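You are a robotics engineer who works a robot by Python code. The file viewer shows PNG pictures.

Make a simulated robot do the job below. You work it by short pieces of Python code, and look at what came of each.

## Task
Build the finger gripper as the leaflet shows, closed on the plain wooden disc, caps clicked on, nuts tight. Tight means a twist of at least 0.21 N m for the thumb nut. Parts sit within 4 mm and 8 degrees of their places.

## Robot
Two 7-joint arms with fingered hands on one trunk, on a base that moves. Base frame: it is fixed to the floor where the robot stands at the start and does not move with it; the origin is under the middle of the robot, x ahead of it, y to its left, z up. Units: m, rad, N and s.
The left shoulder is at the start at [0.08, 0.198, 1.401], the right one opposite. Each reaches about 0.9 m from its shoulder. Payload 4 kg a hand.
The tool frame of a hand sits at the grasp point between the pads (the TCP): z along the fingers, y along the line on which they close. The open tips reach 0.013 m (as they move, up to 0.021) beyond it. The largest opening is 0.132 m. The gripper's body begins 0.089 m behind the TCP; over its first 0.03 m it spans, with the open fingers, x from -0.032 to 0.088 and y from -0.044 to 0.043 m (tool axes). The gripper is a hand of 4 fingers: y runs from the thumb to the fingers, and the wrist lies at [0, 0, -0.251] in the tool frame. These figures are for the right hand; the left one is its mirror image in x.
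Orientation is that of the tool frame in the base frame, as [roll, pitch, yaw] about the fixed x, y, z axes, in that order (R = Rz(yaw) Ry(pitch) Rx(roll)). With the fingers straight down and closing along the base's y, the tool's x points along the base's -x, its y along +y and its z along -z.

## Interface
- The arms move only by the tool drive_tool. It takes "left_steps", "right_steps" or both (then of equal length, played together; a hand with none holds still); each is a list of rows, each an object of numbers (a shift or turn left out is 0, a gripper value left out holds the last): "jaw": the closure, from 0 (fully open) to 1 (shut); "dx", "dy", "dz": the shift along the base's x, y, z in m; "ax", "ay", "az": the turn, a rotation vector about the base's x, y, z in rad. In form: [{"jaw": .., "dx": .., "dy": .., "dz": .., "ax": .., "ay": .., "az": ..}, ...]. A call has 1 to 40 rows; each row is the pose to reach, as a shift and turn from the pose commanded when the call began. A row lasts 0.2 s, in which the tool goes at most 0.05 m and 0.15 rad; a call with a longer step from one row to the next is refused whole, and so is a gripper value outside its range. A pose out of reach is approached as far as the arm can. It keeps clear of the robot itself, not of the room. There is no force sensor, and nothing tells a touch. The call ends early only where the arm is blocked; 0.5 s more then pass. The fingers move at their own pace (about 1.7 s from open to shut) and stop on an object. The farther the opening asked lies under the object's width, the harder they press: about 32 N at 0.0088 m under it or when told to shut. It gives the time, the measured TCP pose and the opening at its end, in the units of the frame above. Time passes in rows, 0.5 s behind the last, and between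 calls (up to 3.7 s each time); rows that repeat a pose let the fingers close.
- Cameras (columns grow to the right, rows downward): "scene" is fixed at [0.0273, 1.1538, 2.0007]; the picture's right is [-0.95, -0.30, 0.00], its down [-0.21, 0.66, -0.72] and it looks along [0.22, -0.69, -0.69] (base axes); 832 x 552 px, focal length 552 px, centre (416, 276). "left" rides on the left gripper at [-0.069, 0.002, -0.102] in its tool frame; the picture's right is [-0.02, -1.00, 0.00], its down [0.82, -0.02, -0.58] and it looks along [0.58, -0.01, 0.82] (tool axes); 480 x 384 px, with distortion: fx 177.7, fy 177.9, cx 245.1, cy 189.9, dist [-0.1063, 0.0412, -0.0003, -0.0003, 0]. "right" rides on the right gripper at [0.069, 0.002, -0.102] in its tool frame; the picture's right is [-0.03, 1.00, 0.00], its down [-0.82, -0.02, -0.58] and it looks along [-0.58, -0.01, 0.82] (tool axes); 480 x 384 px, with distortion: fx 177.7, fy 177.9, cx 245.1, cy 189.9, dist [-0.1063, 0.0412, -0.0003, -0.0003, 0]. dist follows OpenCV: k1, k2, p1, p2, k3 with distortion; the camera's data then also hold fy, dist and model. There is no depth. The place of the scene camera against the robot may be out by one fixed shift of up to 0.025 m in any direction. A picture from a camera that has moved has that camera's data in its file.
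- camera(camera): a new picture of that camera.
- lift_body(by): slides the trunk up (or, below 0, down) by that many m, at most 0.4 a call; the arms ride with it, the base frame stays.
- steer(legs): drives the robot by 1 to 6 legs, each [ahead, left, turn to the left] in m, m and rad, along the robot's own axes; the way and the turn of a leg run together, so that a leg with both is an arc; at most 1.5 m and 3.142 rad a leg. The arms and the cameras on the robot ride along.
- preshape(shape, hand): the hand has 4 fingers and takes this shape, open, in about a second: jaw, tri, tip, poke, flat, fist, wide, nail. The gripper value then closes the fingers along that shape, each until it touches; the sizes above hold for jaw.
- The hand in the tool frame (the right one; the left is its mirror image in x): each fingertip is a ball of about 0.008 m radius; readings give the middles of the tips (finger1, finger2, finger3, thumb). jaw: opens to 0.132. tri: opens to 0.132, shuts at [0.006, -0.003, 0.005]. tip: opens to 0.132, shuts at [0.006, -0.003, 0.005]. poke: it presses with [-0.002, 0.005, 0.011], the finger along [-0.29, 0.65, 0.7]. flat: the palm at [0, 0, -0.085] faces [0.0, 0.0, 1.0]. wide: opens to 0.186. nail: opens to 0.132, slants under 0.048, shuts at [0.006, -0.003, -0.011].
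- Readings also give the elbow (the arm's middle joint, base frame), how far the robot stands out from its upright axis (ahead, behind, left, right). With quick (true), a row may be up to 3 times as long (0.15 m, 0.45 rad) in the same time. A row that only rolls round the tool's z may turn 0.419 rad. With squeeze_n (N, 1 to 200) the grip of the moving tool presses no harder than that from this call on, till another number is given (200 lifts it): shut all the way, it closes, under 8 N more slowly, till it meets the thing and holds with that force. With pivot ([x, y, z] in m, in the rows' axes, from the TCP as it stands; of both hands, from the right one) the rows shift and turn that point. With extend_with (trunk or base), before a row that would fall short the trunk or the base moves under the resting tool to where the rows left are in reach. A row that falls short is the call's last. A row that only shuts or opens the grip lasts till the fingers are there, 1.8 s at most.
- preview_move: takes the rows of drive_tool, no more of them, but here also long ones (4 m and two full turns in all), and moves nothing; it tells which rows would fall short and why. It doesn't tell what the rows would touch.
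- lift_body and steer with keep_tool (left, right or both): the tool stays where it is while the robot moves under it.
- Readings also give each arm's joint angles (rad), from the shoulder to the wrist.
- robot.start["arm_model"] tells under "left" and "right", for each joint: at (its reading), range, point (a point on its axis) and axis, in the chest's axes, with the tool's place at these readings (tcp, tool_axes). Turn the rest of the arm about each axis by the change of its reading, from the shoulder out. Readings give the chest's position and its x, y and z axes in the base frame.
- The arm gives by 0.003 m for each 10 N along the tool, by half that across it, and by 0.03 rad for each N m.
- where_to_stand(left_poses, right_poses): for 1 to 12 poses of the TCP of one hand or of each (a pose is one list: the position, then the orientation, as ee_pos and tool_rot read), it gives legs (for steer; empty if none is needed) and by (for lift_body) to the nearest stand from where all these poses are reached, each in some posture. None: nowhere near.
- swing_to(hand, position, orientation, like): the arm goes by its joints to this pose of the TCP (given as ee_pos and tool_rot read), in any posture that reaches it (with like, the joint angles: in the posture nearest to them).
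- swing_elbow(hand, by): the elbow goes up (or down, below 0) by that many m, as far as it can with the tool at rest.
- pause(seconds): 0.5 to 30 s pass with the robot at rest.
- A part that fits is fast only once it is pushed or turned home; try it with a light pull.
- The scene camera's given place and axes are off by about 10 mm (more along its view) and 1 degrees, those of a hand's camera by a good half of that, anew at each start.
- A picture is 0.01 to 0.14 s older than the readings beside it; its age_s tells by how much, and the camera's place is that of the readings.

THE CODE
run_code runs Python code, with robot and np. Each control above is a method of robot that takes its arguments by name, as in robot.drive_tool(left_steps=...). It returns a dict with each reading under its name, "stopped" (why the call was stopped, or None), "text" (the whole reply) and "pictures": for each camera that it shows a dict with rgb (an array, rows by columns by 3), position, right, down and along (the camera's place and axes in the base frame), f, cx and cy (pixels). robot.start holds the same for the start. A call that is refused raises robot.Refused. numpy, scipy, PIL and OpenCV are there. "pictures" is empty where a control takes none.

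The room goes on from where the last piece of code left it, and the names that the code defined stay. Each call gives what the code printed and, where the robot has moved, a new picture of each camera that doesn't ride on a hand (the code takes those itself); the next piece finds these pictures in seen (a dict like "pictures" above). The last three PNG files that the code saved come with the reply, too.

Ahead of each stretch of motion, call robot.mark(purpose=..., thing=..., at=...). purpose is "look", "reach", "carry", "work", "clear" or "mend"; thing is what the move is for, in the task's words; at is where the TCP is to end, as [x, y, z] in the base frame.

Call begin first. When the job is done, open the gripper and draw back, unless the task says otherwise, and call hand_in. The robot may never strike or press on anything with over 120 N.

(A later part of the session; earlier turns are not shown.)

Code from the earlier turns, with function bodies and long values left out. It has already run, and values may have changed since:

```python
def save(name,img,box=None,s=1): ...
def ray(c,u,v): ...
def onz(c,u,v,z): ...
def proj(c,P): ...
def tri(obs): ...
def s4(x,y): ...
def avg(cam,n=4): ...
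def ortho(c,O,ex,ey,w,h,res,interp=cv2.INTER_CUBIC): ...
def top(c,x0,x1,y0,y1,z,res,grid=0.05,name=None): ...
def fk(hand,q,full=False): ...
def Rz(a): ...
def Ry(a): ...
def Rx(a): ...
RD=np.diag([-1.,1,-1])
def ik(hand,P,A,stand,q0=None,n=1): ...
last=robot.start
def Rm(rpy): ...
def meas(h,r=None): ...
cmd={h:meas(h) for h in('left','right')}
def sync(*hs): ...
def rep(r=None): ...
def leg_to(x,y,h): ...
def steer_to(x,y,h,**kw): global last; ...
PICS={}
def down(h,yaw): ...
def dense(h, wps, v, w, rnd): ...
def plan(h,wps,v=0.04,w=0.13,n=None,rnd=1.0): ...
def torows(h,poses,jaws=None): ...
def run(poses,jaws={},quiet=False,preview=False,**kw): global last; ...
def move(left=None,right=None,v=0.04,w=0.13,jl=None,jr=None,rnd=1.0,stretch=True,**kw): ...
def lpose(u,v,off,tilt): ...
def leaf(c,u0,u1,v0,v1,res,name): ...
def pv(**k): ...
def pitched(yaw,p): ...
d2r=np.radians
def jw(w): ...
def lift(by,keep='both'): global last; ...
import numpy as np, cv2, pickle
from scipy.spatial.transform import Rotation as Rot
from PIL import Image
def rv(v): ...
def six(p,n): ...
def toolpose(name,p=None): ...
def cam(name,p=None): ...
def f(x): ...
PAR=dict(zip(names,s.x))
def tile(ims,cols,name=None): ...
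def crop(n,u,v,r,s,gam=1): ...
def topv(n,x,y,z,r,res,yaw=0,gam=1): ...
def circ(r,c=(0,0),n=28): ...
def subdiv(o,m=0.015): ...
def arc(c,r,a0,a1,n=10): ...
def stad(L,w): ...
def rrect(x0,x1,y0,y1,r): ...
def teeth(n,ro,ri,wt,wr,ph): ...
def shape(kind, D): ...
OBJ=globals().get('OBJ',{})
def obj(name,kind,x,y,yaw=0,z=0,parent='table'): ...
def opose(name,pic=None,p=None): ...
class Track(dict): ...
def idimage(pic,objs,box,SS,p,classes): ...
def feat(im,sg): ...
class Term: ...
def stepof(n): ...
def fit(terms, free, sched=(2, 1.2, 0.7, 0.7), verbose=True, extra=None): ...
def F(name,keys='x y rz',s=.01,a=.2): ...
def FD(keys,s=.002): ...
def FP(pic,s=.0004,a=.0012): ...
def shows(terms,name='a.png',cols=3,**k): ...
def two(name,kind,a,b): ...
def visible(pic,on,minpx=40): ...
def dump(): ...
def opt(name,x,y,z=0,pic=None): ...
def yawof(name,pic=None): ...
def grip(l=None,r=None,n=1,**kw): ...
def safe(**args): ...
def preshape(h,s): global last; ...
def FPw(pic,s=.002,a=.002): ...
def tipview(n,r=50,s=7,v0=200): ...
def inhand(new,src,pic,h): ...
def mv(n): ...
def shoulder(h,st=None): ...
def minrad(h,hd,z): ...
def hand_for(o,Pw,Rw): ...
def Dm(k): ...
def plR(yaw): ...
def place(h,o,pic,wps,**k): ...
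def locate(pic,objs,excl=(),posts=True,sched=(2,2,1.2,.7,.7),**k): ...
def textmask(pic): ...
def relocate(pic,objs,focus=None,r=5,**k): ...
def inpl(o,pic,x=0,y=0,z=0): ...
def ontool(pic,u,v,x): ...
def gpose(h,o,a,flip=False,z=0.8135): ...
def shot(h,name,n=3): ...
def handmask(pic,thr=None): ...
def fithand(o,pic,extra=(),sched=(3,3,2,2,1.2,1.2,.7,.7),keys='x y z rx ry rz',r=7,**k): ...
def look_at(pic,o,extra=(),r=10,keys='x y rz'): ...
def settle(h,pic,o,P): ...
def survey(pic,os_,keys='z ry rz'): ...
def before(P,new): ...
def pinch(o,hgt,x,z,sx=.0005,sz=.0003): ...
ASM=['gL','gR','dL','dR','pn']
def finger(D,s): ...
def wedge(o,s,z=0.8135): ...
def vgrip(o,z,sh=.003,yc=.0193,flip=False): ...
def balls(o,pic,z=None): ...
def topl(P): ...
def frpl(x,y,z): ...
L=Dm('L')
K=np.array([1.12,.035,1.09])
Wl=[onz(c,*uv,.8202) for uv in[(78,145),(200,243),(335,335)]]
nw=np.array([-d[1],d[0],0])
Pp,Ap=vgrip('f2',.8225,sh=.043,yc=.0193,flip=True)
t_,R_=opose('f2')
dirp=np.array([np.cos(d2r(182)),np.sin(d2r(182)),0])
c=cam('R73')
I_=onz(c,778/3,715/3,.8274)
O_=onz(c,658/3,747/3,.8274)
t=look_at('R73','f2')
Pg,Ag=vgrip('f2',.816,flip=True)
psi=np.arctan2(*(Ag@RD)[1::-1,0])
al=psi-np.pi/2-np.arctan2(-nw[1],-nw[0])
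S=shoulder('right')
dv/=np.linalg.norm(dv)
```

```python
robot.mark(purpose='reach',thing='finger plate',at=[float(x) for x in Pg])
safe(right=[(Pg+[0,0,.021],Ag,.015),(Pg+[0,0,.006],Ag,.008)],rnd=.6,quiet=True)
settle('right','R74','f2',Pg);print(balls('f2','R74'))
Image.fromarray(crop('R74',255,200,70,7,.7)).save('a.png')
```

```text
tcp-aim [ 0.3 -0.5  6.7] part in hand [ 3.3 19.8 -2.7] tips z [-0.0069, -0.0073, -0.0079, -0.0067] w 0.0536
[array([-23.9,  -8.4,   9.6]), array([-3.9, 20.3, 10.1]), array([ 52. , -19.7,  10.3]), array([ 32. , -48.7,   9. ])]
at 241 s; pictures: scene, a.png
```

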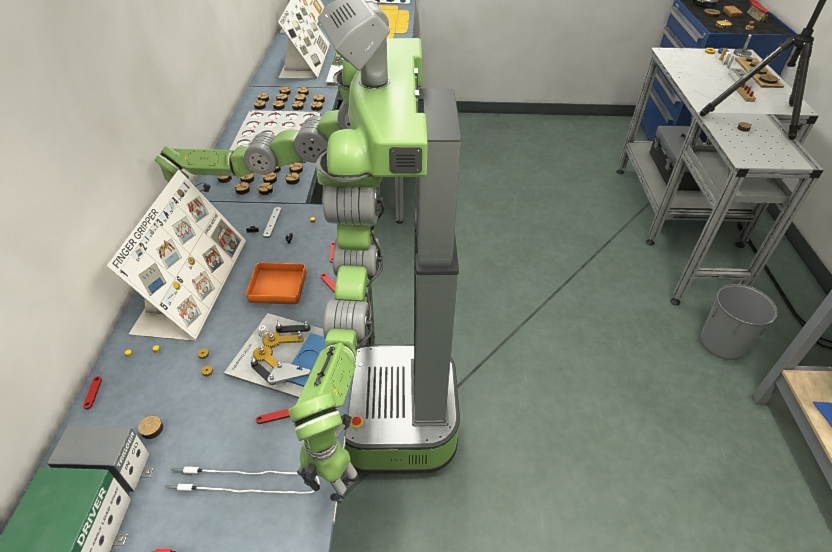

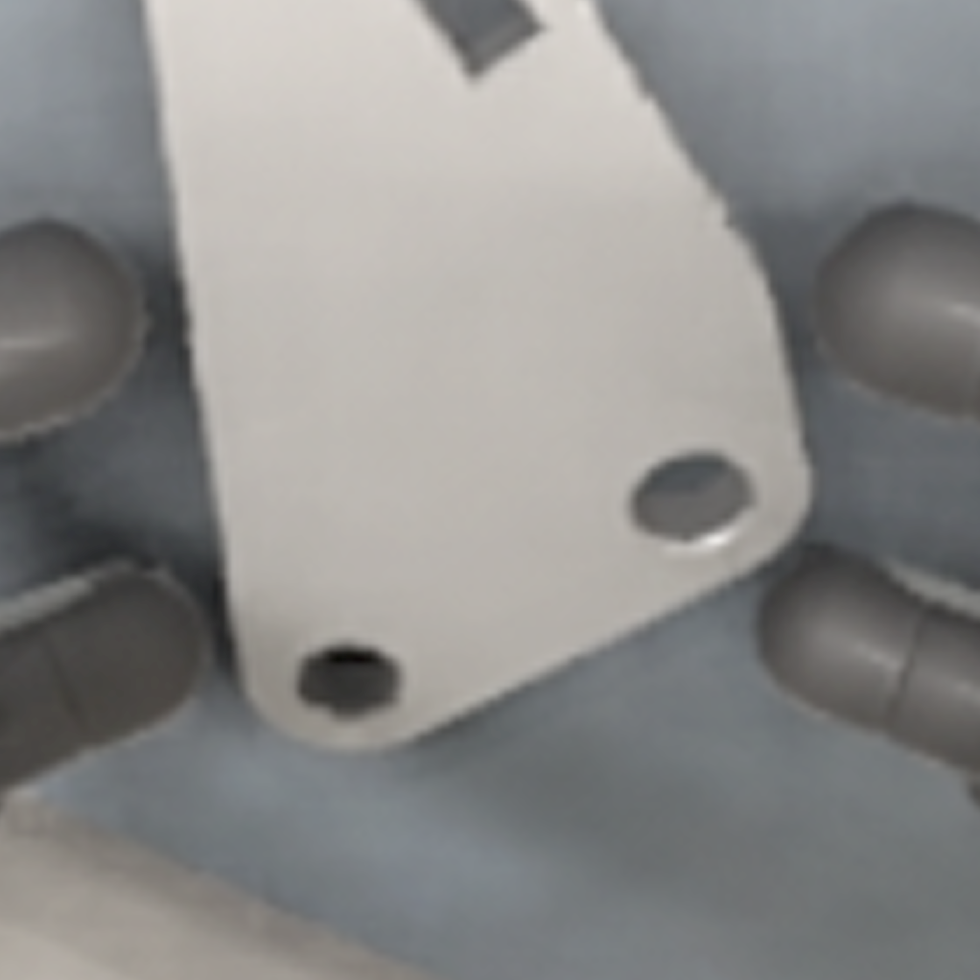

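```python
P0=cmd['right'][0].copy();P0[2]=.816-.0007
run({'right':[(P0+[0,0,.003],Ag)]},quiet=True)
run({'right':[(P0+[0,0,.003*max(0,1-k/4)],Ag) for k in range(1,9)]},{'right':[1.]*8},squeeze_n=7,quiet=True)
print(last['right_width'],last['right_fingertips'],last['right_ee_pos'])
robot.mark(purpose='carry',thing='finger plate',at=[.608,.312,.838])
run({'right':[(P0+[0,0,z*1e-3],Ag) for z in(1,2,3,4,6,9,13)]},quiet=True)
shot('right','R75');inhand('fh','f2','R74','right');PAR['fh.z']=.002
t=fithand('fh','R75');print(last['right_width'],last['right_fingertips'],last['right_ee_pos'])
tile([crop('R75',255,190,70,5,.7),t.show(S=4)],2,'a.png')
```

```text
0.0422 [[0.0179, 0.0286, -0.0114], [-0.0181, 0.0266, -0.012], [-0.0189, -0.0294, -0.0105], [0.0186, -0.0292, -0.0096]] [1.191, -0.0132, 0.8177]
fh R75 [ 2.13 20.58 -0.02] [ -0.41  -4.24 -51.04] q 0.83
0.0409 [[0.0183, 0.0302, -0.0111], [-0.0177, 0.0269, -0.0113], [-0.0174, -0.027, -0.0108], [0.0186, -0.0292, -0.0096]] [1.1896, -0.0144, 0.8287]
at 245 s; pictures: scene, a.png
```

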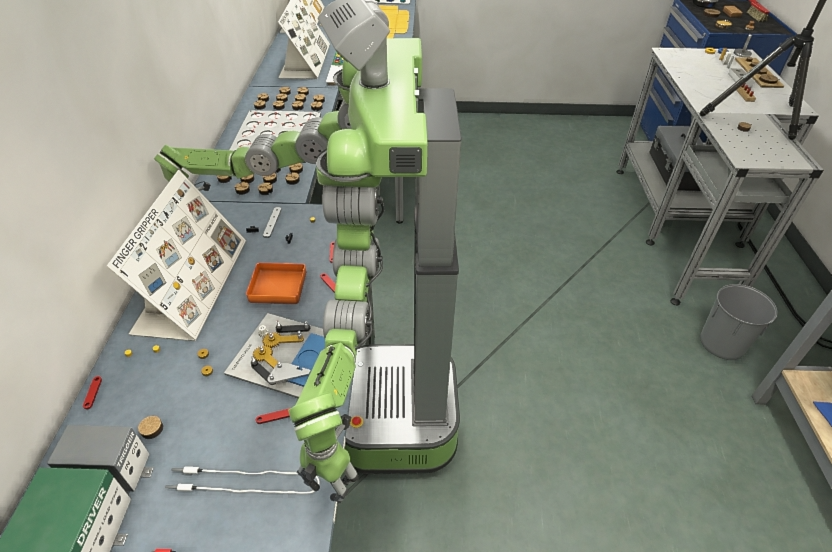

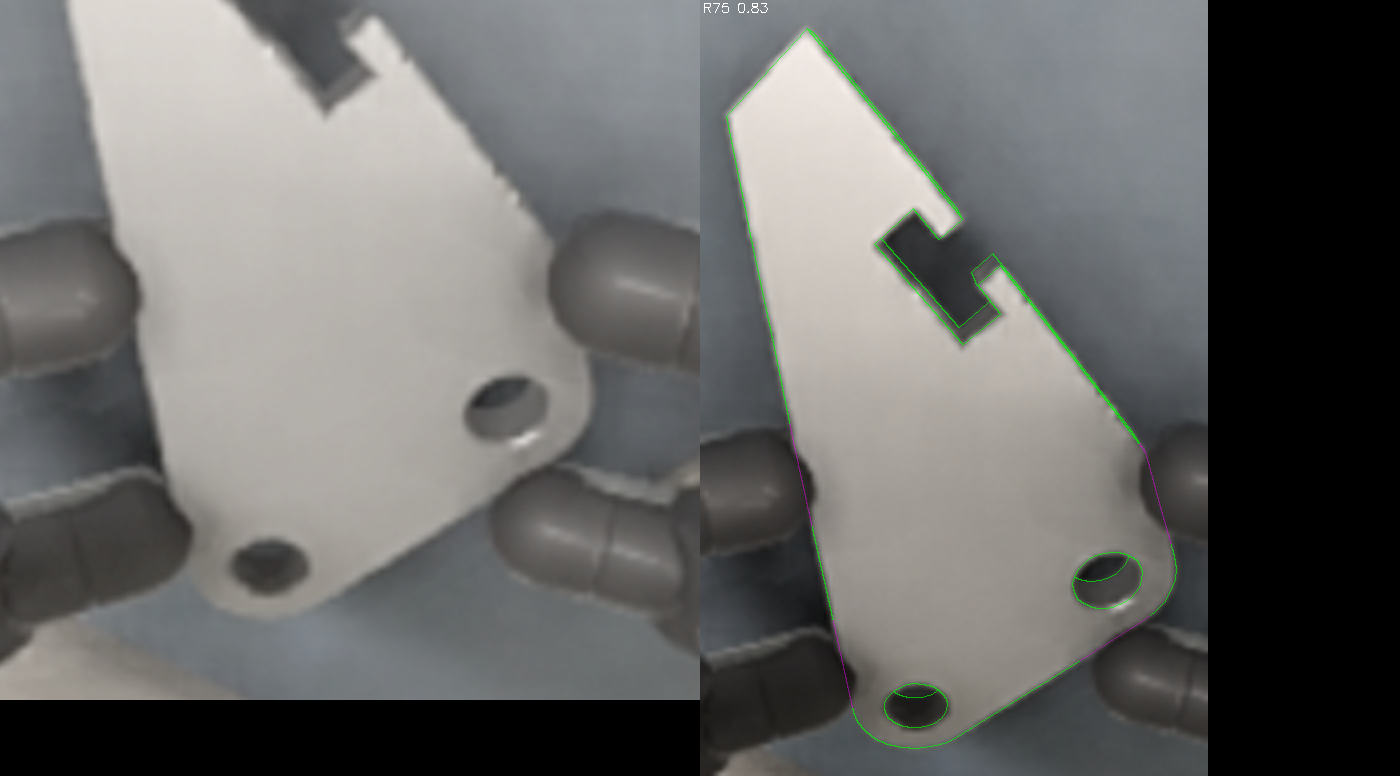

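```python
shot('right','R76');t=fithand('fh','R76');print(last['right_joint angles'])
pi_=topl(opt('gR',L,0,0));po=topl(opt('dR',L,0,0));ya=np.arctan2(*(po-pi_)[1::-1]);print(np.degrees(ya),np.linalg.norm(po-pi_))
Rw=plR(ya)@Ry(d2r(-3.5));Ph,Ah=hand_for('fh',frpl(pi_[0],pi_[1],38),Rw);Pe,_=hand_for('fh',frpl(pi_[0],pi_[1],10),Rw)
print(Ph,Rot.from_matrix(Ah@RD).as_euler('xyz',degrees=True))
dn=lambda a:down('right',d2r(a))
W=[([1.175,-.035,.845],dn(55),.015),([1.11,-.075,.865],dn(50),.03),([1.02,-.07,.88],dn(38)),([.955,0,.885],dn(25)),([.885,.13,.89],dn(0)),([.78,.22,.895],dn(-20)),(Ph+[.025,-.01,.018],Ah),(Ph,Ah,.02)]
print(pv(right=W+[(Pe,Ah)],v=.035,rnd=2))
st=(.4559,.0281,.329,1.28);e,q=ik('right',Pe,Ah,st,[-1.1,.2,.8,.8,2.3,2.2,2.6])[0];print(e,q)
```

```text
fh R76 [ 2.18 20.54 -0.23] [ -0.51  -4.79 -50.98] q 0.83
[0.138, 0.948, 0.061, 0.543, 2.545, 1.878, 0.166]
-89.39263761685915 40.56842665091509
[0.6085 0.3117 0.8687] [  1.3245   0.4183 -39.7752]
every row is in reach
7.952751918211286e-08 [-1.2154 -0.0073  0.7844  1.1541  2.179   2.4603  2.8525]
at 245 s; pictures: scene
```

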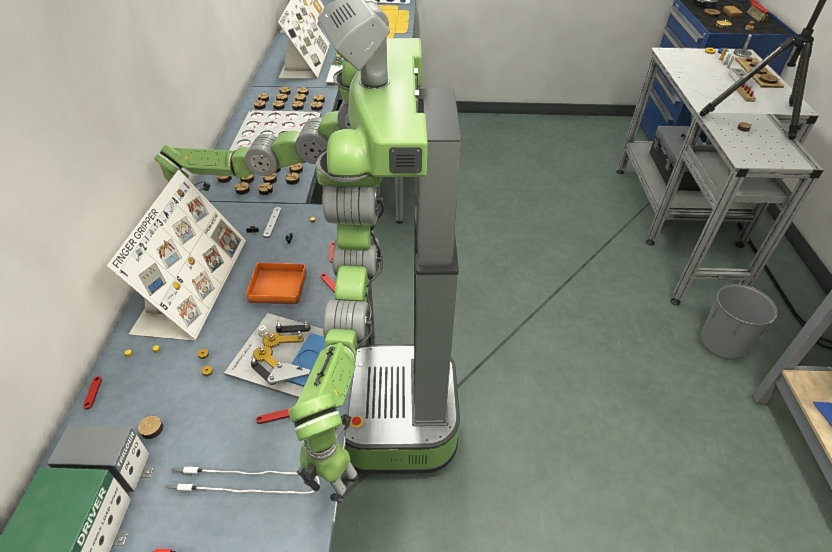

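```python
robot.mark(purpose='carry',thing='finger plate',at=[float(x) for x in Pe])
r=safe(right=W,v=.035,rnd=2.0)
shot('right','R77');T=locate('R77',ASM+['fh'])
t=fithand('fh','R77',extra=['pl']+ASM,sched=(3,2,2,1.2,1.2,.7,.7,.7))
print(inpl('fh','R77'),inpl('fh','R77',Dm('f.d')))
tile([crop('R77',250,170,130,3,.8),t.show(S=4)],2,'a.png')
```

```text
t 251.6 stopped None base [0.4559, 0.0281, 0.329] chest z 1.2816
  left [0.3599 0.7    0.9021] rot [-3.14, -0.004, 1.395] w 0.0278 err mm [-0.2  2.2  0. ] deg [ 0.1  -0.08 -0.  ] q [1.475, 0.035, 1.063, 0.874, 1.049, -2.581, -0.934]
  right [0.6072 0.3114 0.8671] rot [3.118, -0.01, 2.45] w 0.0001 err mm [-1.3 -0.3 -1.6] deg [0.12 0.1  0.15] q [-1.222, 0.093, 0.581, 1.398, 1.892, 2.803, 2.571]
R77 corr [-0.7 -0.1  0.2 -0.8  1.  -3.1] [0.51, 0.49]
fh R77 [ 4.3  23.56 -1.61] [ -6.15  -2.1  -49.53] q 0.04
(array([-67.78, -53.17,  35.25]), array([ -5.77,  -0.75, -87.95])) (array([-66.36, -92.84,  35.76]), array([ -5.77,  -0.75, -87.95]))
at 252 s; pictures: scene, a.png
```

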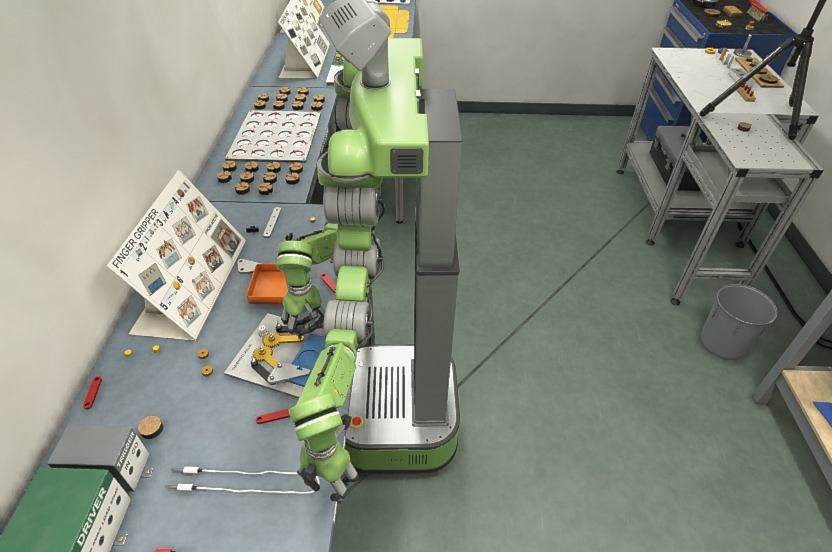

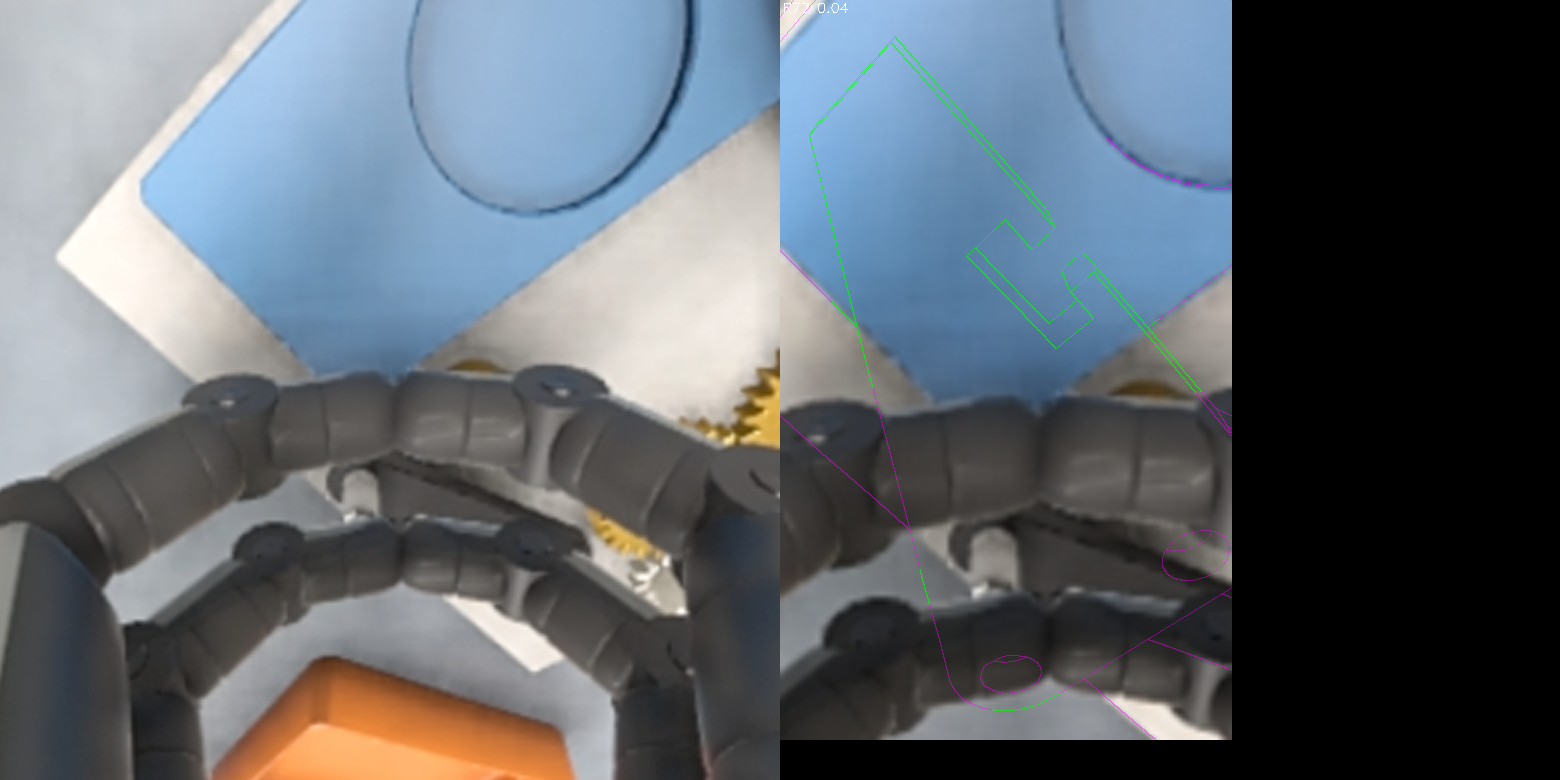

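```python
shot('scene','S78',n=6)
tile([crop('S78',262,258,50,8),crop('S72',262,258,50,8)],2,'a.png')
c=cam('S78')
im=top(c,.75,1.1,-.2,.25,.8274,.0005);Image.fromarray(im).save('b.png')
Image.fromarray(cv2.resize(PICS['R77']['rgb'],None,fx=3,fy=3,interpolation=cv2.INTER_CUBIC)).save('r.png')
```

```text
at 252 s; pictures: a.png, b.png, r.png
```

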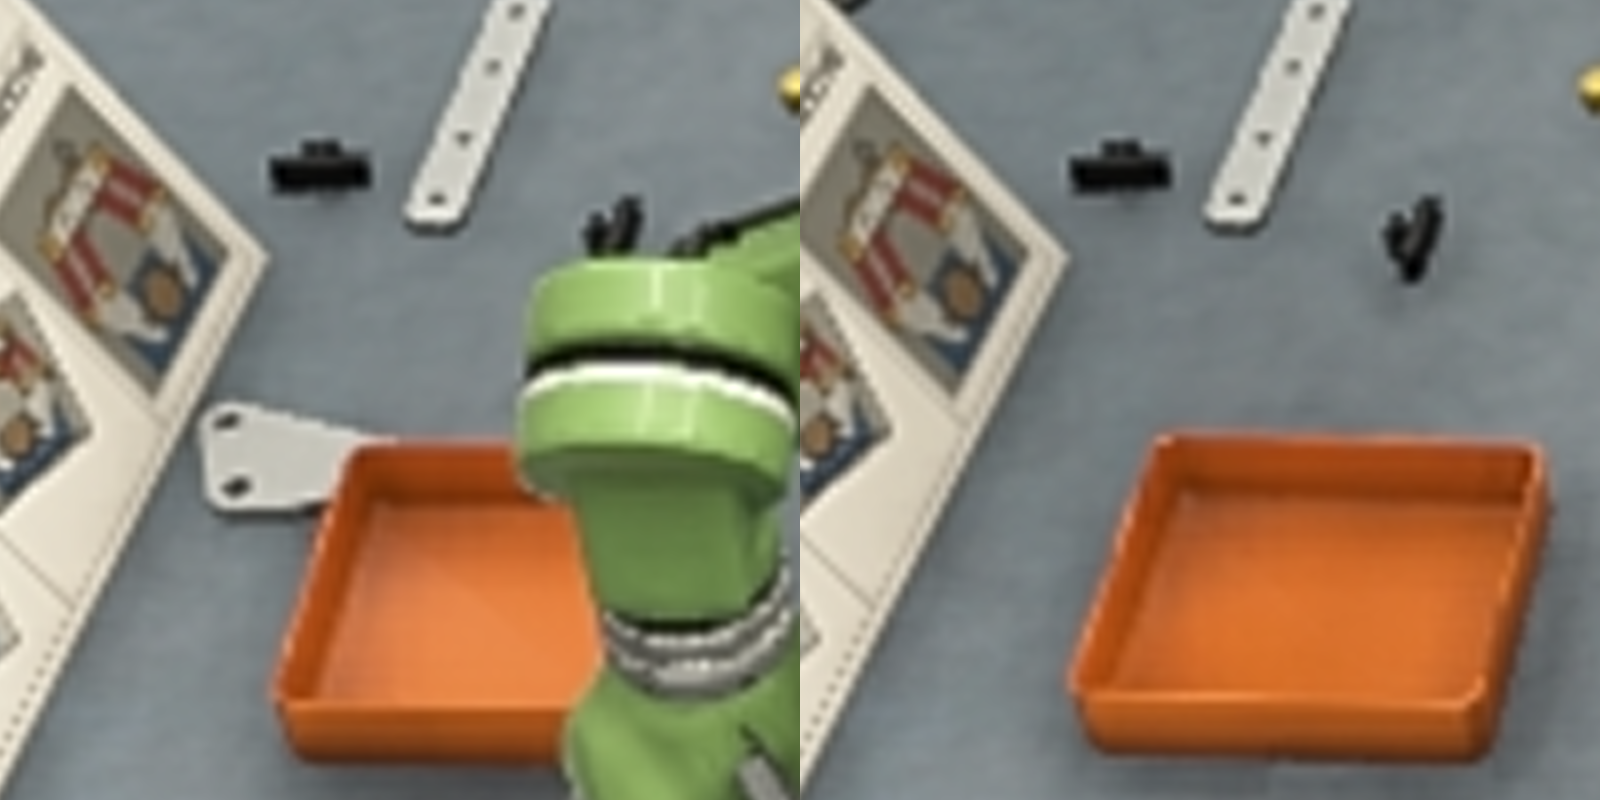

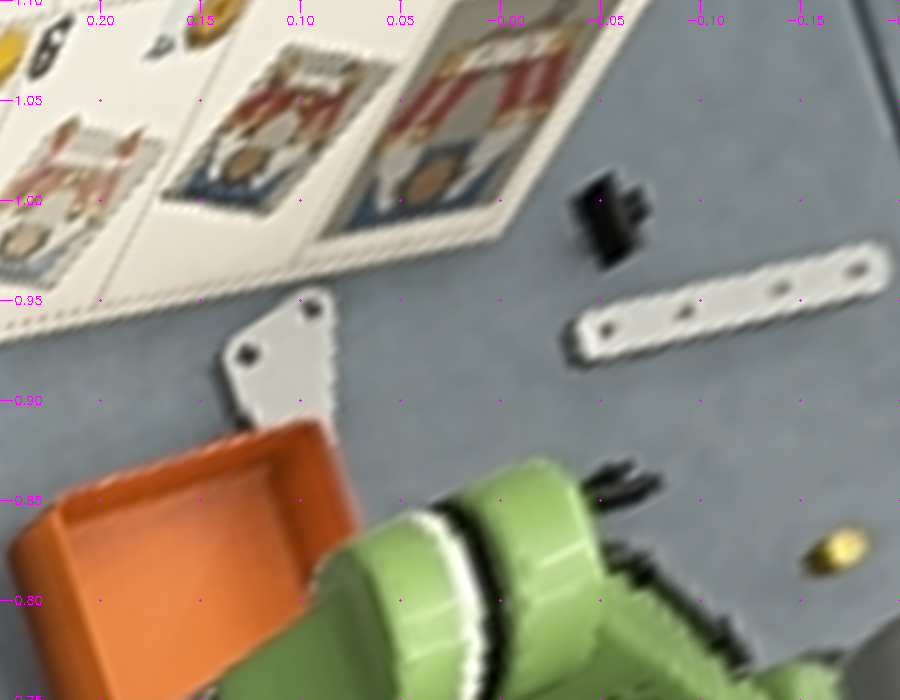

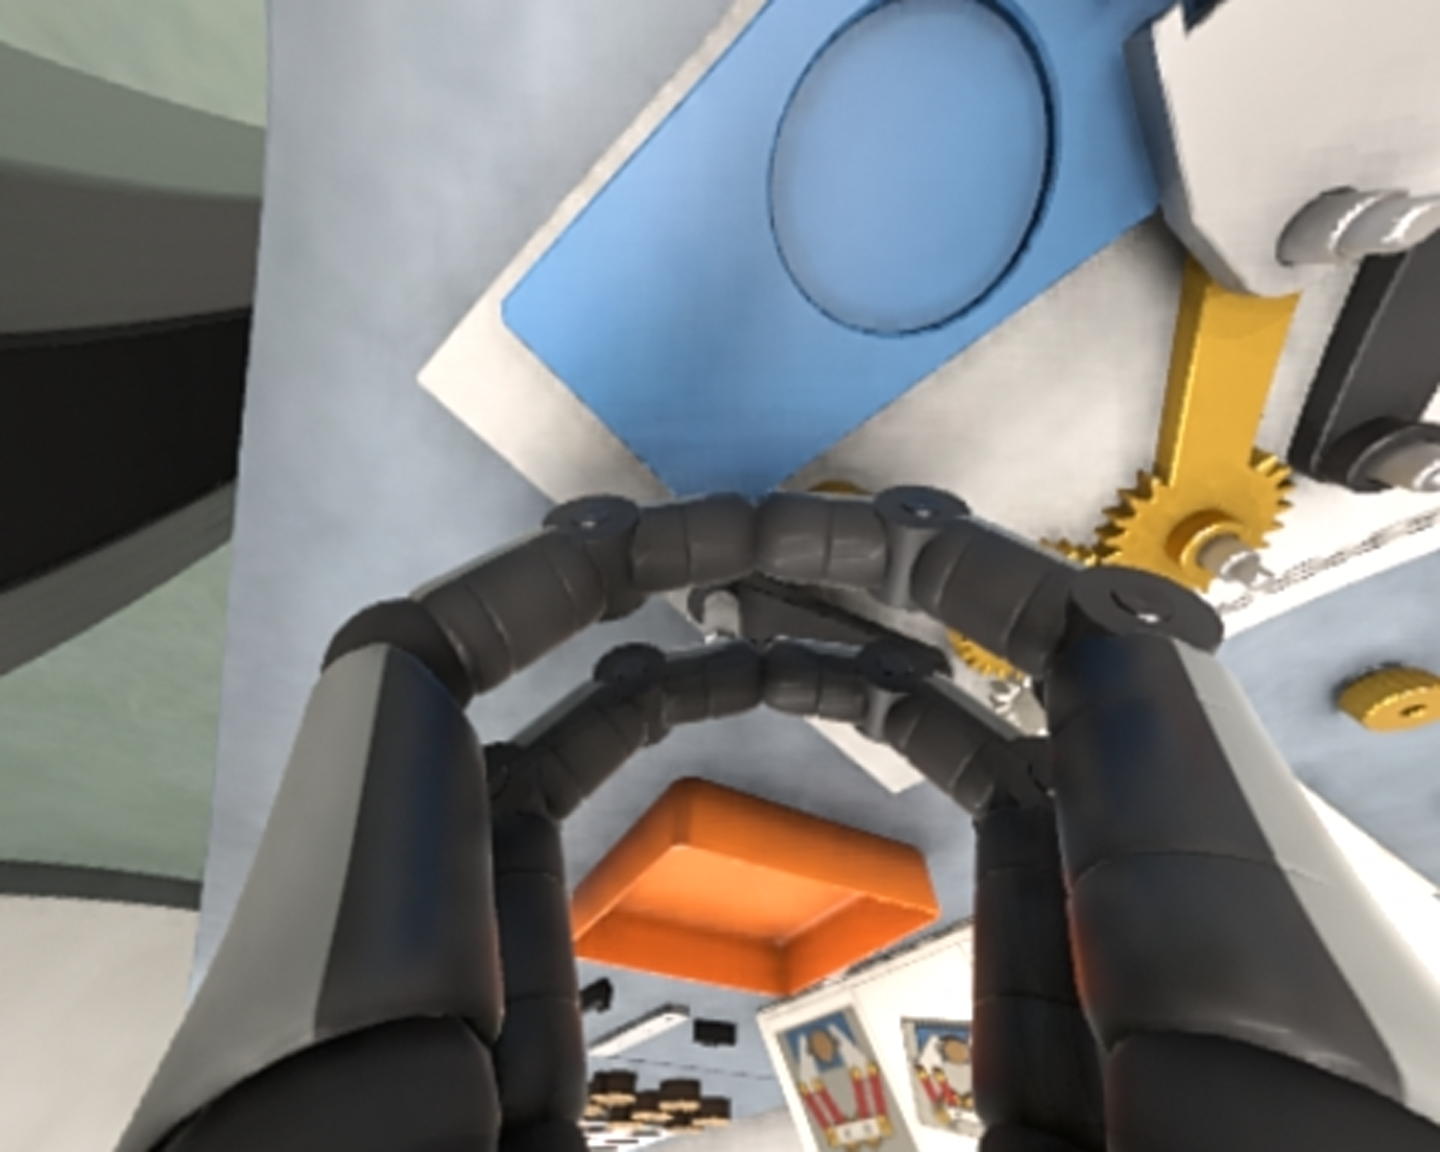

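```python
for n,c in PICS.items():
    if 'w' in c and c['shape']=='nail': print(n,c['w'],np.round(c['P'][2],4),np.round(c['tips'][:,1]*1e3,1),np.round(c['tips'][:,2]*1e3,1))
print({k:(OBJ[k],np.round(six(PAR,k)[:3]*1e3,1),np.round(np.degrees(six(PAR,k)[3:]),1)) for k in OBJ if OBJ[k][1] in('left','right')})
tile([crop('R77',252,195,45,9,.5),crop('R73',252,195,62,6,.5)],2,'a.png')
```

```text
Traceback (most recent call last):
  File "code116", line 2, in <module>
    if 'w' in c and c['shape']=='nail': print(n,c['w'],np.round(c['P'][2],4),np.round(c['tips'][:,1]*1e3,1),np.round(c['tips'][:,2]*1e3,1))
                    ~^^^^^^^^^
KeyError: 'shape'
at 252 s; pictures: none, as the robot has not moved
```

```python
for n,c in PICS.items():
    if 'tips' in c and c['tips'][:,2].mean()<-.004: print(n,c.get('w'),np.round(c['P'][2],4),np.round(c['tips'][:,1]*1e3,1),np.round(c['tips'][:,2]*1e3,1))
print({k:(OBJ[k],np.round(six(PAR,k)[:3]*1e3,1),np.round(np.degrees(six(PAR,k)[3:]),1)) for k in OBJ if OBJ[k][1] in('left','right')})
tile([crop('R77',252,195,45,9,.5),crop('R73',252,195,62,6,.5)],2,'a.png')
```

```text
R14 0.0323 0.8943 [ 23.2  23.9 -23.8 -24. ] [-10.6 -11.1  -9.8 -10.8]
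R15 0.0324 0.8168 [ 23.2  23.9 -24.4 -24. ] [-10.6 -11.1 -10.3 -10.8]
R16 0.023 0.8161 [ 17.4  17.3 -18.4 -18.5] [-10.7 -11.2 -11.  -11.1]
R17 0.0328 0.8161 [ 25.9  23.4 -22.7 -24.8] [-12.4 -11.7 -11.6 -12. ]
R18 0.0224 0.8143 [ 18.6  16.9 -17.2 -16.3] [-12.7 -12.8 -13.2 -12.9]
R19 0.0195 0.8145 [ 16.4  16.3 -14.6 -15.1] [-12.8 -12.8 -13.3 -12.7]
R20 0.0165 0.8268 [ 15.7  16.2 -14.6 -14.3] [-12.1 -11.4 -13.3 -11.3]
R21 0.0165 0.8268 [ 15.7  16.2 -14.6 -14.3] [-12.1 -11.4 -13.3 -11.3]
R22 0.0165 0.8411 [ 15.7  16.2 -14.6 -14.3] [-12.1 -11.4 -13.3 -11.3]
L13 0.0314 0.8168 [ 23.   22.8 -22.8 -22.5] [-12.1 -12.2 -10.4 -10.9]
L14 0.0188 0.8168 [ 15.7  15.8 -17.  -17.4] [-11.4 -11.5 -10.4 -11.7]
L15 0.0159 0.8425 [ 15.1  14.7 -16.2 -15.8] [-12.  -12.  -10.7 -12.2]
L16 0.0159 0.8919 [ 15.1  15.8 -16.2 -15.8] [-12.  -11.5 -10.7 -12.2]
R23 0.0162 0.8962 [ 15.7  16.2 -15.3 -14.1] [-12.1 -11.4 -11.8 -12.2]
L17 0.0163 0.8708 [ 14.2  15.2 -16.  -15.8] [-12.6 -11.8 -11.4 -12.2]
R24 0.0003 0.8974 [ 5.4  4.9 -5.9 -3.5] [-11.  -10.9 -10.7 -10.8]
L18 0.0163 0.8575 [ 14.2  15.2 -16.  -15.8] [-12.6 -11.8 -11.4 -12.2]
L19 0.0163 0.8339 [ 14.2  15.2 -16.  -15.8] [-12.6 -11.8 -11.4 -12.2]
L20 0.0306 0.881 [ 22.6  23.  -23.  -23.1] [-10.5  -9.8 -11.1 -11.1]
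R25 0.0003 0.8989 [ 5.4  4.9 -5.9 -3.5] [-11.  -10.9 -10.7 -10.8]
R26 0.0284 0.8437 [ 22.8  23.2 -22.8 -24.2] [-11.   -9.7 -10.   -9.7]
R27 0.0284 0.8243 [ 22.8  23.2 -22.8 -24.2] [-11.   -9.7 -10.   -9.7]
R28 0.0166 0.8218 [ 14.3  16.  -15.6 -16.8] [-12.  -11.3 -12.3 -13. ]
R29 0.0158 0.8404 [ 14.3  16.  -15.6 -16. ] [-12.  -11.3 -12.3 -11.7]
R30 0.0156 0.8683 [ 14.3  14.  -14.1 -16.5] [-12.  -12.3 -11.7 -13. ]
R31 0.0155 0.8374 [ 13.6  14.  -15.5 -16.5] [-12.5 -12.3 -11.1 -13. ]
R32 0.0152 0.8317 [ 14.8  14.  -14.6 -16.5] [-11.7 -12.3 -10.9 -13. ]
R33 0.0317 0.8778 [ 24.   24.3 -24.  -23.6] [-11.1 -10.1  -9.7 -11. ]
R34 0.0317 0.8529 [ 24.   24.3 -24.  -23.6] [-11.1 -10.1  -9.7 -11. ]
R35 0.0317 0.8182 [ 22.9  23.7 -23.4 -23.6] [-11.4 -10.6 -11.  -11. ]
R36 0.016 0.8366 [ 13.3  13.6 -16.4 -15.2] [-12.2 -10.8 -11.2 -11.3]
R37 0.0002 0.8693 [ 4.4  5.6 -5.1 -6. ] [-11.6 -11.9 -11.7 -11.4]
R38 0.0291 0.8573 [ 24.2  24.4 -22.9 -23. ] [-11.1 -11.  -11.1 -10.7]
R39 0.0309 0.8168 [ 23.3  23.4 -22.9 -23. ] [-10.6 -11.5 -11.1 -10.7]
R40 0.018 0.8259 [ 15.7  16.1 -16.1 -17.9] [-11.6 -12.  -10.6 -11.4]
R41 0.0178 0.8383 [ 15.7  16.2 -16.1 -17.6] [-11.6 -10.8 -10.6 -10.7]
R42 0.0182 0.8746 [ 15.7  15.9 -15.7 -18.2] [-11.6 -12.  -11.6 -12.2]
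R43 0.0178 0.8352 [ 15.7  15.9 -16.2 -18.2] [-11.6 -12.  -10.8 -12.2]
R44 0.0247 0.8832 [ 19.9  19.6 -20.1 -21. ] [-11.3 -10.5 -10.2 -10.9]
R45 0.0296 0.8533 [ 23.4  23.2 -23.2 -23.5] [-10.9 -10.9  -9.8 -10.3]
R46 0.0302 0.8166 [ 23.4  23.2 -23.3 -24.3] [-10.9 -10.9 -10.8 -11.2]
R47 0.0183 0.8363 [ 14.9  16.5 -16.2 -17.4] [-12.3 -12.1 -10.  -11.6]
R48 0.0184 0.8721 [ 15.5  15.8 -16.1 -17.6] [-11.2 -11.3 -12.4 -11. ]
R49 0.0184 0.8564 [ 15.5  15.8 -16.1 -17.6] [-11.2 -11.3 -12.4 -11. ]
R50 0.0142 0.8362 [ 11.3  14.4 -13.  -15.3] [-11.7 -12.5 -11.9 -11.9]
R51 0.0238 0.8854 [ 19.9  19.7 -18.7 -18.6] [-11.9 -10.9 -11.9 -10.7]
R52 0.0484 0.8977 [ 31.9  31.4 -31.8 -32.3] [-12.  -11.4 -11.5 -10.3]
R53 0.0484 0.8996 [ 31.9  31.4 -31.8 -32.3] [-12.  -11.4 -11.5 -10.3]
R54 0.0484 0.8444 [ 31.9  31.4 -31.8 -32.3] [-12.  -11.4 -11.5 -10.3]
R55 0.0484 0.8169 [ 31.9  31.3 -31.8 -32.3] [-12.  -11.3 -11.5 -10.3]
R56 0.0322 0.8164 [ 28.8  18.2 -17.8 -28.2] [-11.4 -10.9 -11.8 -11.4]
R57 0.0265 0.8246 [ 27.   14.8 -14.6 -25.2] [-11.5 -11.1 -10.8 -11.6]
R58 0.0258 0.8331 [ 27.7  13.9 -14.6 -25.2] [-10.8 -12.5 -10.8 -11.6]
R59 0.0247 0.8185 [ 26.   13.4 -13.5 -24.2] [-12.5 -11.2 -10.5 -11.3]
R60 0.0237 0.8186 [ 26.   13.4 -13.5 -24.2] [-12.5 -11.2 -10.5 -11.3]
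R61 0.0054 0.829 [ 8.5  4.7 -5.7 -8.7] [-16.8 -12.3 -12.  -14. ]
R62 0.0534 0.8677 [ 35.4  35.3 -35.  -35.1] [-6.4 -6.9 -6.8 -6.3]
R63 0.0513 0.839 [ 33.6  34.1 -34.2 -33.7] [-7.5 -7.8 -8.  -7. ]
R64 0.0513 0.8208 [ 32.5  34.1 -34.2 -33.7] [-8.2 -7.8 -8.  -7. ]
R65 0.0422 0.8182 [ 28.7  29.9 -29.4 -30.1] [-11.3 -10.7 -10.8  -9. ]
R66 0.0426 0.8278 [ 28.7  29.9 -29.4 -30.1] [-11.3 -10.7 -10.8  -9. ]
R67 0.0426 0.8278 [ 28.7  29.9 -29.4 -30.1] [-11.3 -10.7 -10.8  -9. ]
R68 0.0411 0.8664 [ 28.4  28.5 -28.3 -28.1] [-10.6 -11.4 -10.9  -9.3]
R69 0.0411 0.8587 [ 28.4  28.5 -28.3 -28.1] [-10.6 -11.4 -10.9  -9.3]
R70 0.0406 0.8469 [ 27.5  28.5 -28.3 -28.1] [-11.1 -11.4 -10.9  -9.3]
R71 0.0528 0.9052 [ 34.   34.8 -34.9 -34.4] [-7.2 -7.3 -7.  -6.7]
R72 0.0528 0.8658 [ 34.5  34.8 -34.9 -34.4] [-6.9 -7.3 -7.  -6.7]
R73 0.0536 0.8374 [ 34.5  34.8 -34.  -34.4] [-6.9 -7.3 -7.9 -6.7]
R74 0.0536 0.8231 [ 34.5  34.8 -34.  -34.4] [-6.9 -7.3 -7.9 -6.7]
R75 0.0409 0.8287 [ 30.2  26.9 -27.  -29.2] [-11.1 -11.3 -10.8  -9.6]
R76 0.0409 0.8287 [ 30.2  26.9 -27.  -29.2] [-11.1 -11.3 -10.8  -9.6]
R77 0.0001 0.8671 [ 3.6  5.8 -6.3 -6.6] [-11.4 -10.7  -9.7 -10.4]
{'gBh': (('gear', 'right'), array([-58.6,  -0.8,   6.5]), array([ 0.9, -0.4,  1.2])), 'gAh': (('gear', 'left'), array([50. , -2.6, -9.7]), array([  0.3, -11.9, 178.3])), 'tmp': (('fR', 'right'), array([ 3.3, 19.8, -2.7]), array([ -0.4,  -0.1, -54.8])), 'dh': (('dark', 'right'), array([-57.4,  -1.9,   2.5]), array([-1.1,  0.5,  2.5])), 'ph': (('pinion', 'left'), array([ 18.4,   1.4, -21.8]), array([ -4.6,  -0.5, 159.8])), 'fh': (('fR', 'right'), array([ 4.3, 23.6, -1.6]), array([ -6.2,  -2.1, -49.5]))}
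at 252 s; pictures: a.png
```

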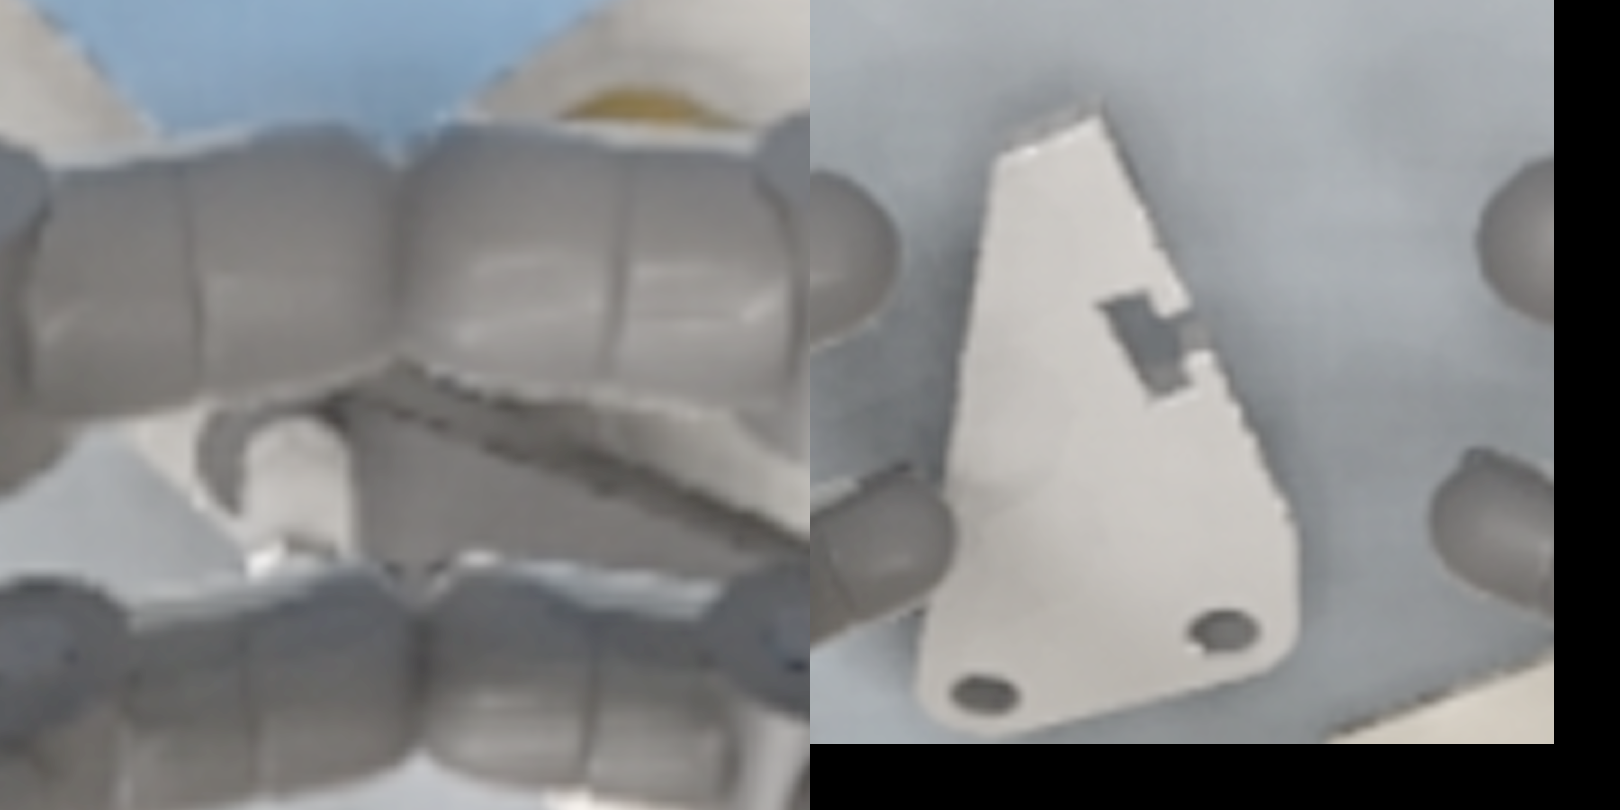

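```python
c=cam('S78');I_=onz(c,212+236/8-.5,208+487/8-.5,.8274);O_=onz(c,212+227/8-.5,208+420/8-.5,.8274)
PAR['f2.x'],PAR['f2.y']=I_[:2];PAR['f2.rz']=np.arctan2(*(O_-I_)[1::-1]);Pg,Ag=vgrip('f2',.816,flip=True);print(I_,O_,Pg,np.degrees(PAR['f2.rz']))
robot.mark(purpose='mend',thing='finger plate',at=[float(x) for x in Pg])
P,A=cmd['right']
safe(right=[(P+[.01,-.005,.025],A,.025),([.78,.22,.895],dn(-15)),([.905,.105,.885],dn(5)),([.912,.10,.868],dn(6),.02)],v=.045,rnd=1.5,jr=jw(.054))
shot('right','R79');t=look_at('R79','f2')
tile([cv2.resize(PICS['R79']['rgb'],None,fx=2,fy=2,interpolation=cv2.INTER_CUBIC),t.show(S=4)],2,'a.png')
```

```text
[0.9253 0.1249 0.8274] [0.9486 0.0922 0.8274] [0.9223 0.1056 0.816 ] -54.508056267648875
t 254.5 stopped None base [0.4559, 0.0281, 0.329] chest z 1.2813
  left [0.3601 0.7001 0.9021] rot [-3.14, -0.004, 1.395] w 0.0278 err mm [0.  2.3 0. ] deg [ 0.1  -0.08 -0.  ] q [1.477, 0.038, 1.059, 0.873, 1.047, -2.58, -0.935]
  right [0.9122 0.1003 0.869 ] rot [3.137, -0.001, -3.033] w 0.0528 err mm [0.2 0.3 1. ] deg [0.26 0.08 0.22] q [-0.295, -0.339, 1.175, 1.127, 2.107, 2.573, 1.047]
f2 [922.  127.8] yaw -54.3 dz -0.3 q 0.87
at 254 s; pictures: scene, a.png
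```

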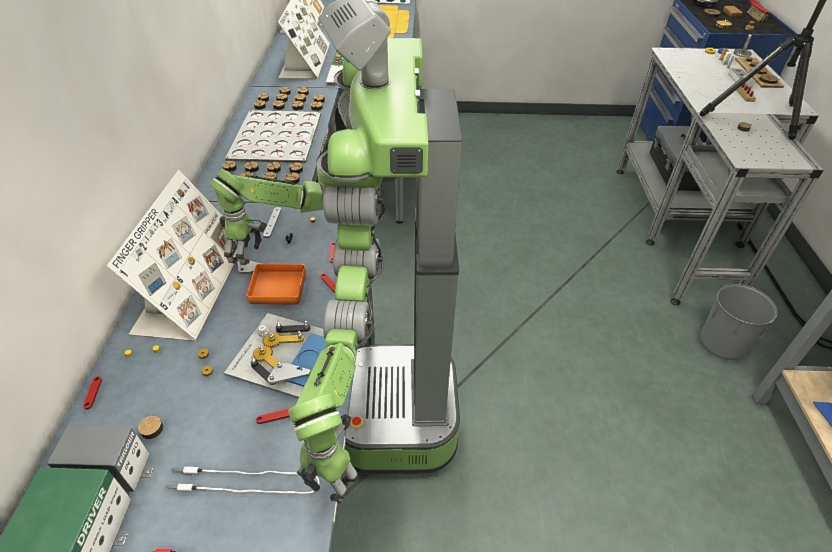

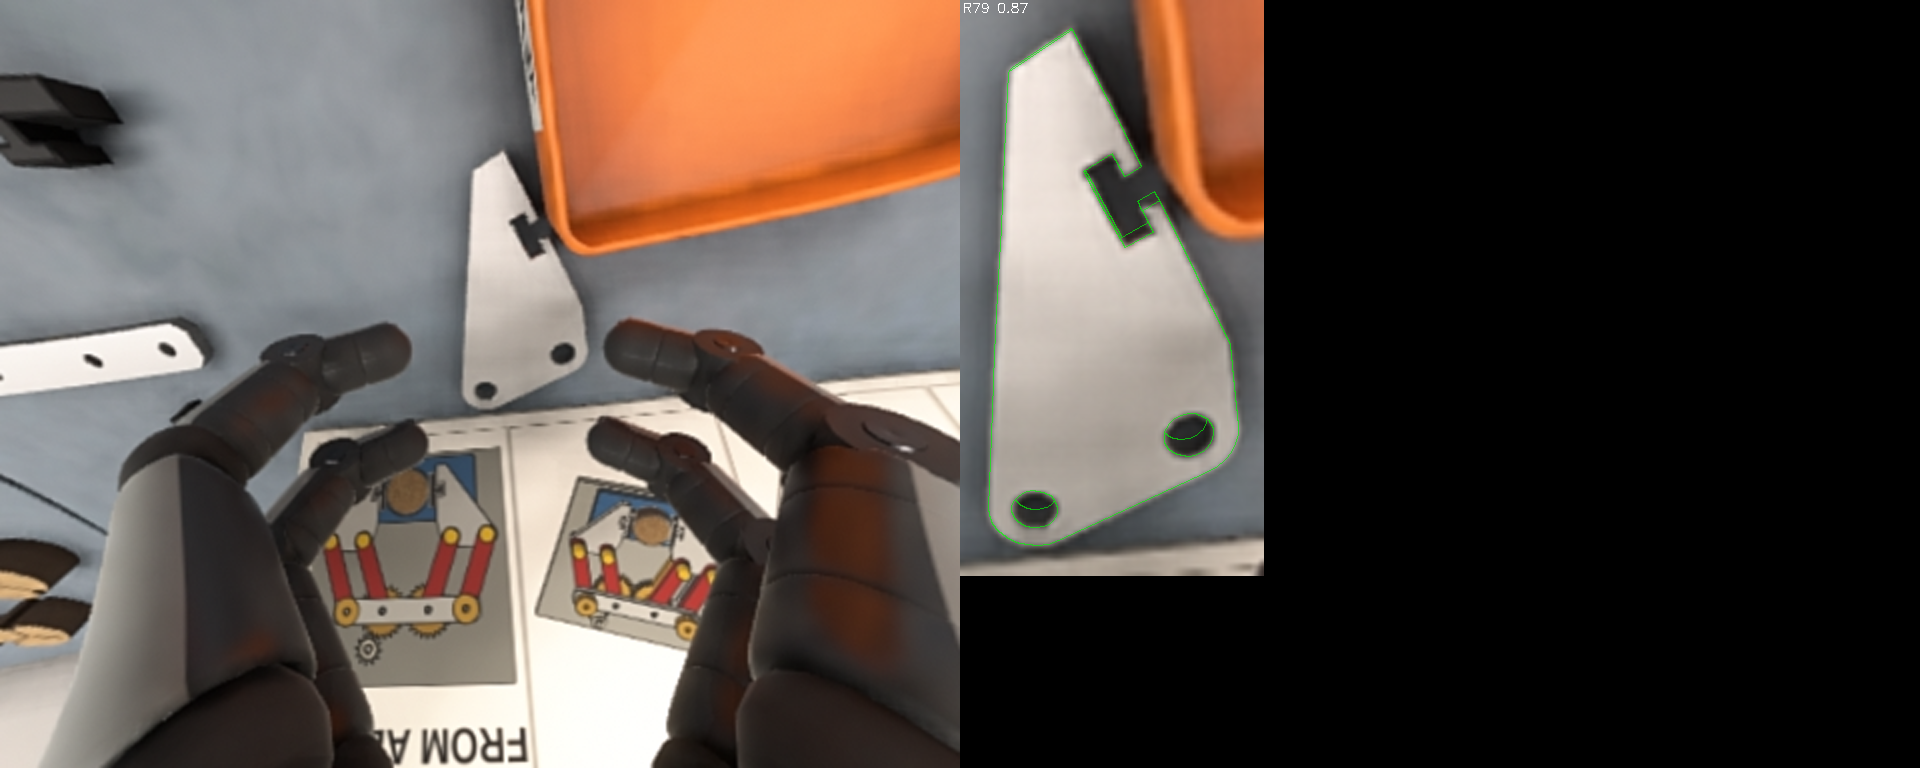

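```python
c=cam('R79');Pg,Ag=vgrip('f2',.816,flip=True);print(Pg,np.degrees(np.arctan2(*(Ag@RD)[1::-1,0])))
for z in(.8205,.825,.83): print(z,[np.round(onz(c,u/2,v/2,z)[:2],4) for u,v in[(305,431),(500,411),(660,396),(900,372)]])
print('rim',[np.round(onz(c,u/2,v/2,.855)[:2],4) for u,v in[(560,225),(590,254),(800,208)]])
for b in last['right_fingertips']: print(np.round(Pg+Ag@np.array(b),4),np.round(Pg+Ag@(np.array(b)+[0,np.sign(b[1])*.019,-.012]),4))
Image.fromarray(crop('R79',290,200,70,7,1)).save('a.png')
```

```text
[0.9191 0.1085 0.816 ] 0.1815177991293835
0.8205 [array([ 0.9876, -0.002 ]), array([0.9632, 0.1048]), array([0.9467, 0.1857]), array([0.9215, 0.3058])]
0.825 [array([0.9831, 0.0009]), array([0.9594, 0.1044]), array([0.9434, 0.1827]), array([0.919 , 0.2989])]
0.83 [array([0.978 , 0.0042]), array([0.9552, 0.1038]), array([0.9398, 0.1793]), array([0.9163, 0.2912])]
rim [array([0.8642, 0.1115]), array([0.8715, 0.122 ]), array([0.8521, 0.1797])]
[0.9006 0.1425 0.8227] [0.9005 0.1615 0.8347]
[0.9367 0.1434 0.8232] [0.9366 0.1624 0.8352]
[0.9372 0.0735 0.8229] [0.9373 0.0545 0.8349]
[0.9016 0.0739 0.8232] [0.9017 0.0549 0.8352]
at 254 s; pictures: a.png
```

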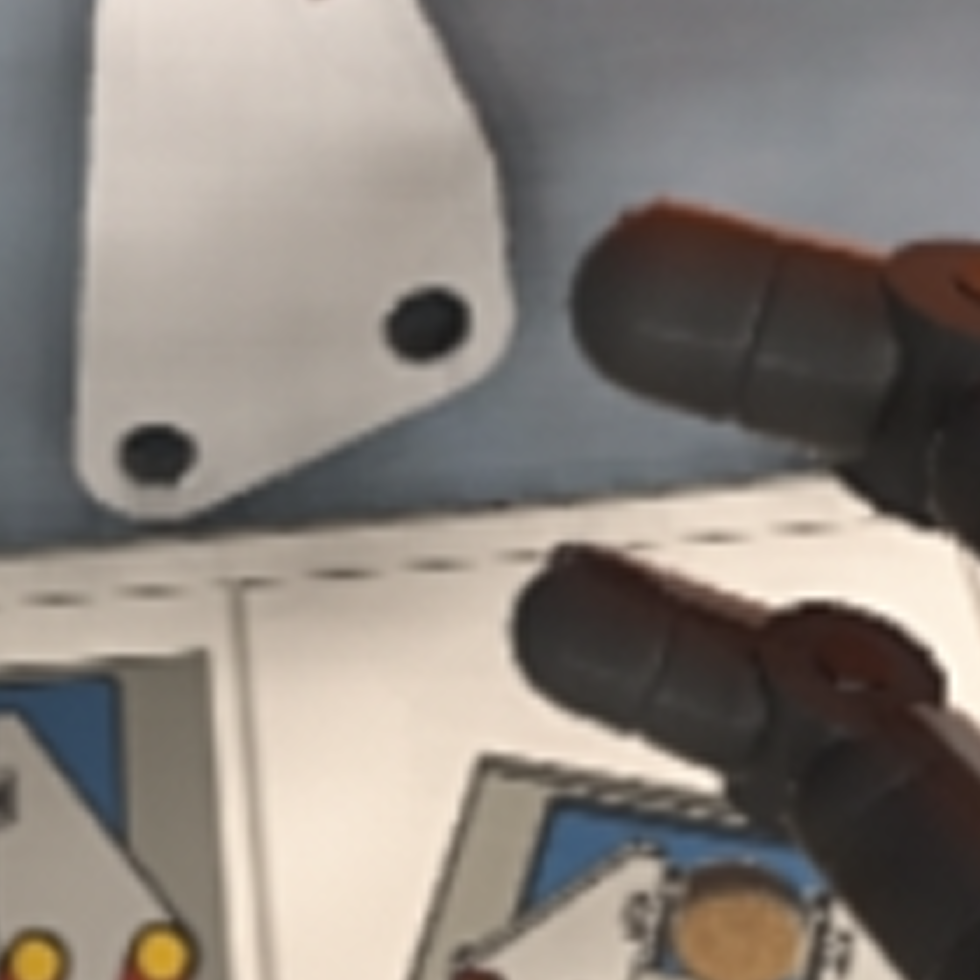

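```python
Pg2=Pg+[-.002,.001,0];Ag2=Rz(d2r(4))@Ag
safe(right=[(Pg2+[0,0,.026],Ag2,.015),(Pg2+[0,0,.011],Ag2,.006)],rnd=.6,jr=jw(.062),quiet=True)
settle('right','R80','f2',Pg2);print(balls('f2','R80'))
Image.fromarray(crop('R80',275,200,110,5,.8)).save('a.png')
```

```text
tcp-aim [-0.4  0.5 12.1] part in hand [ 6.5 17.5 -7.9] tips z [-0.001, 0.0, -0.001, -0.0004] w 0.0624
[array([-31. ,  -9.9,   8.9]), array([-11.9,  20.4,   7.9]), array([ 54.6, -20.1,   8.9]), array([ 34.9, -50.3,   8.3])]
at 256 s; pictures: scene, a.png
```

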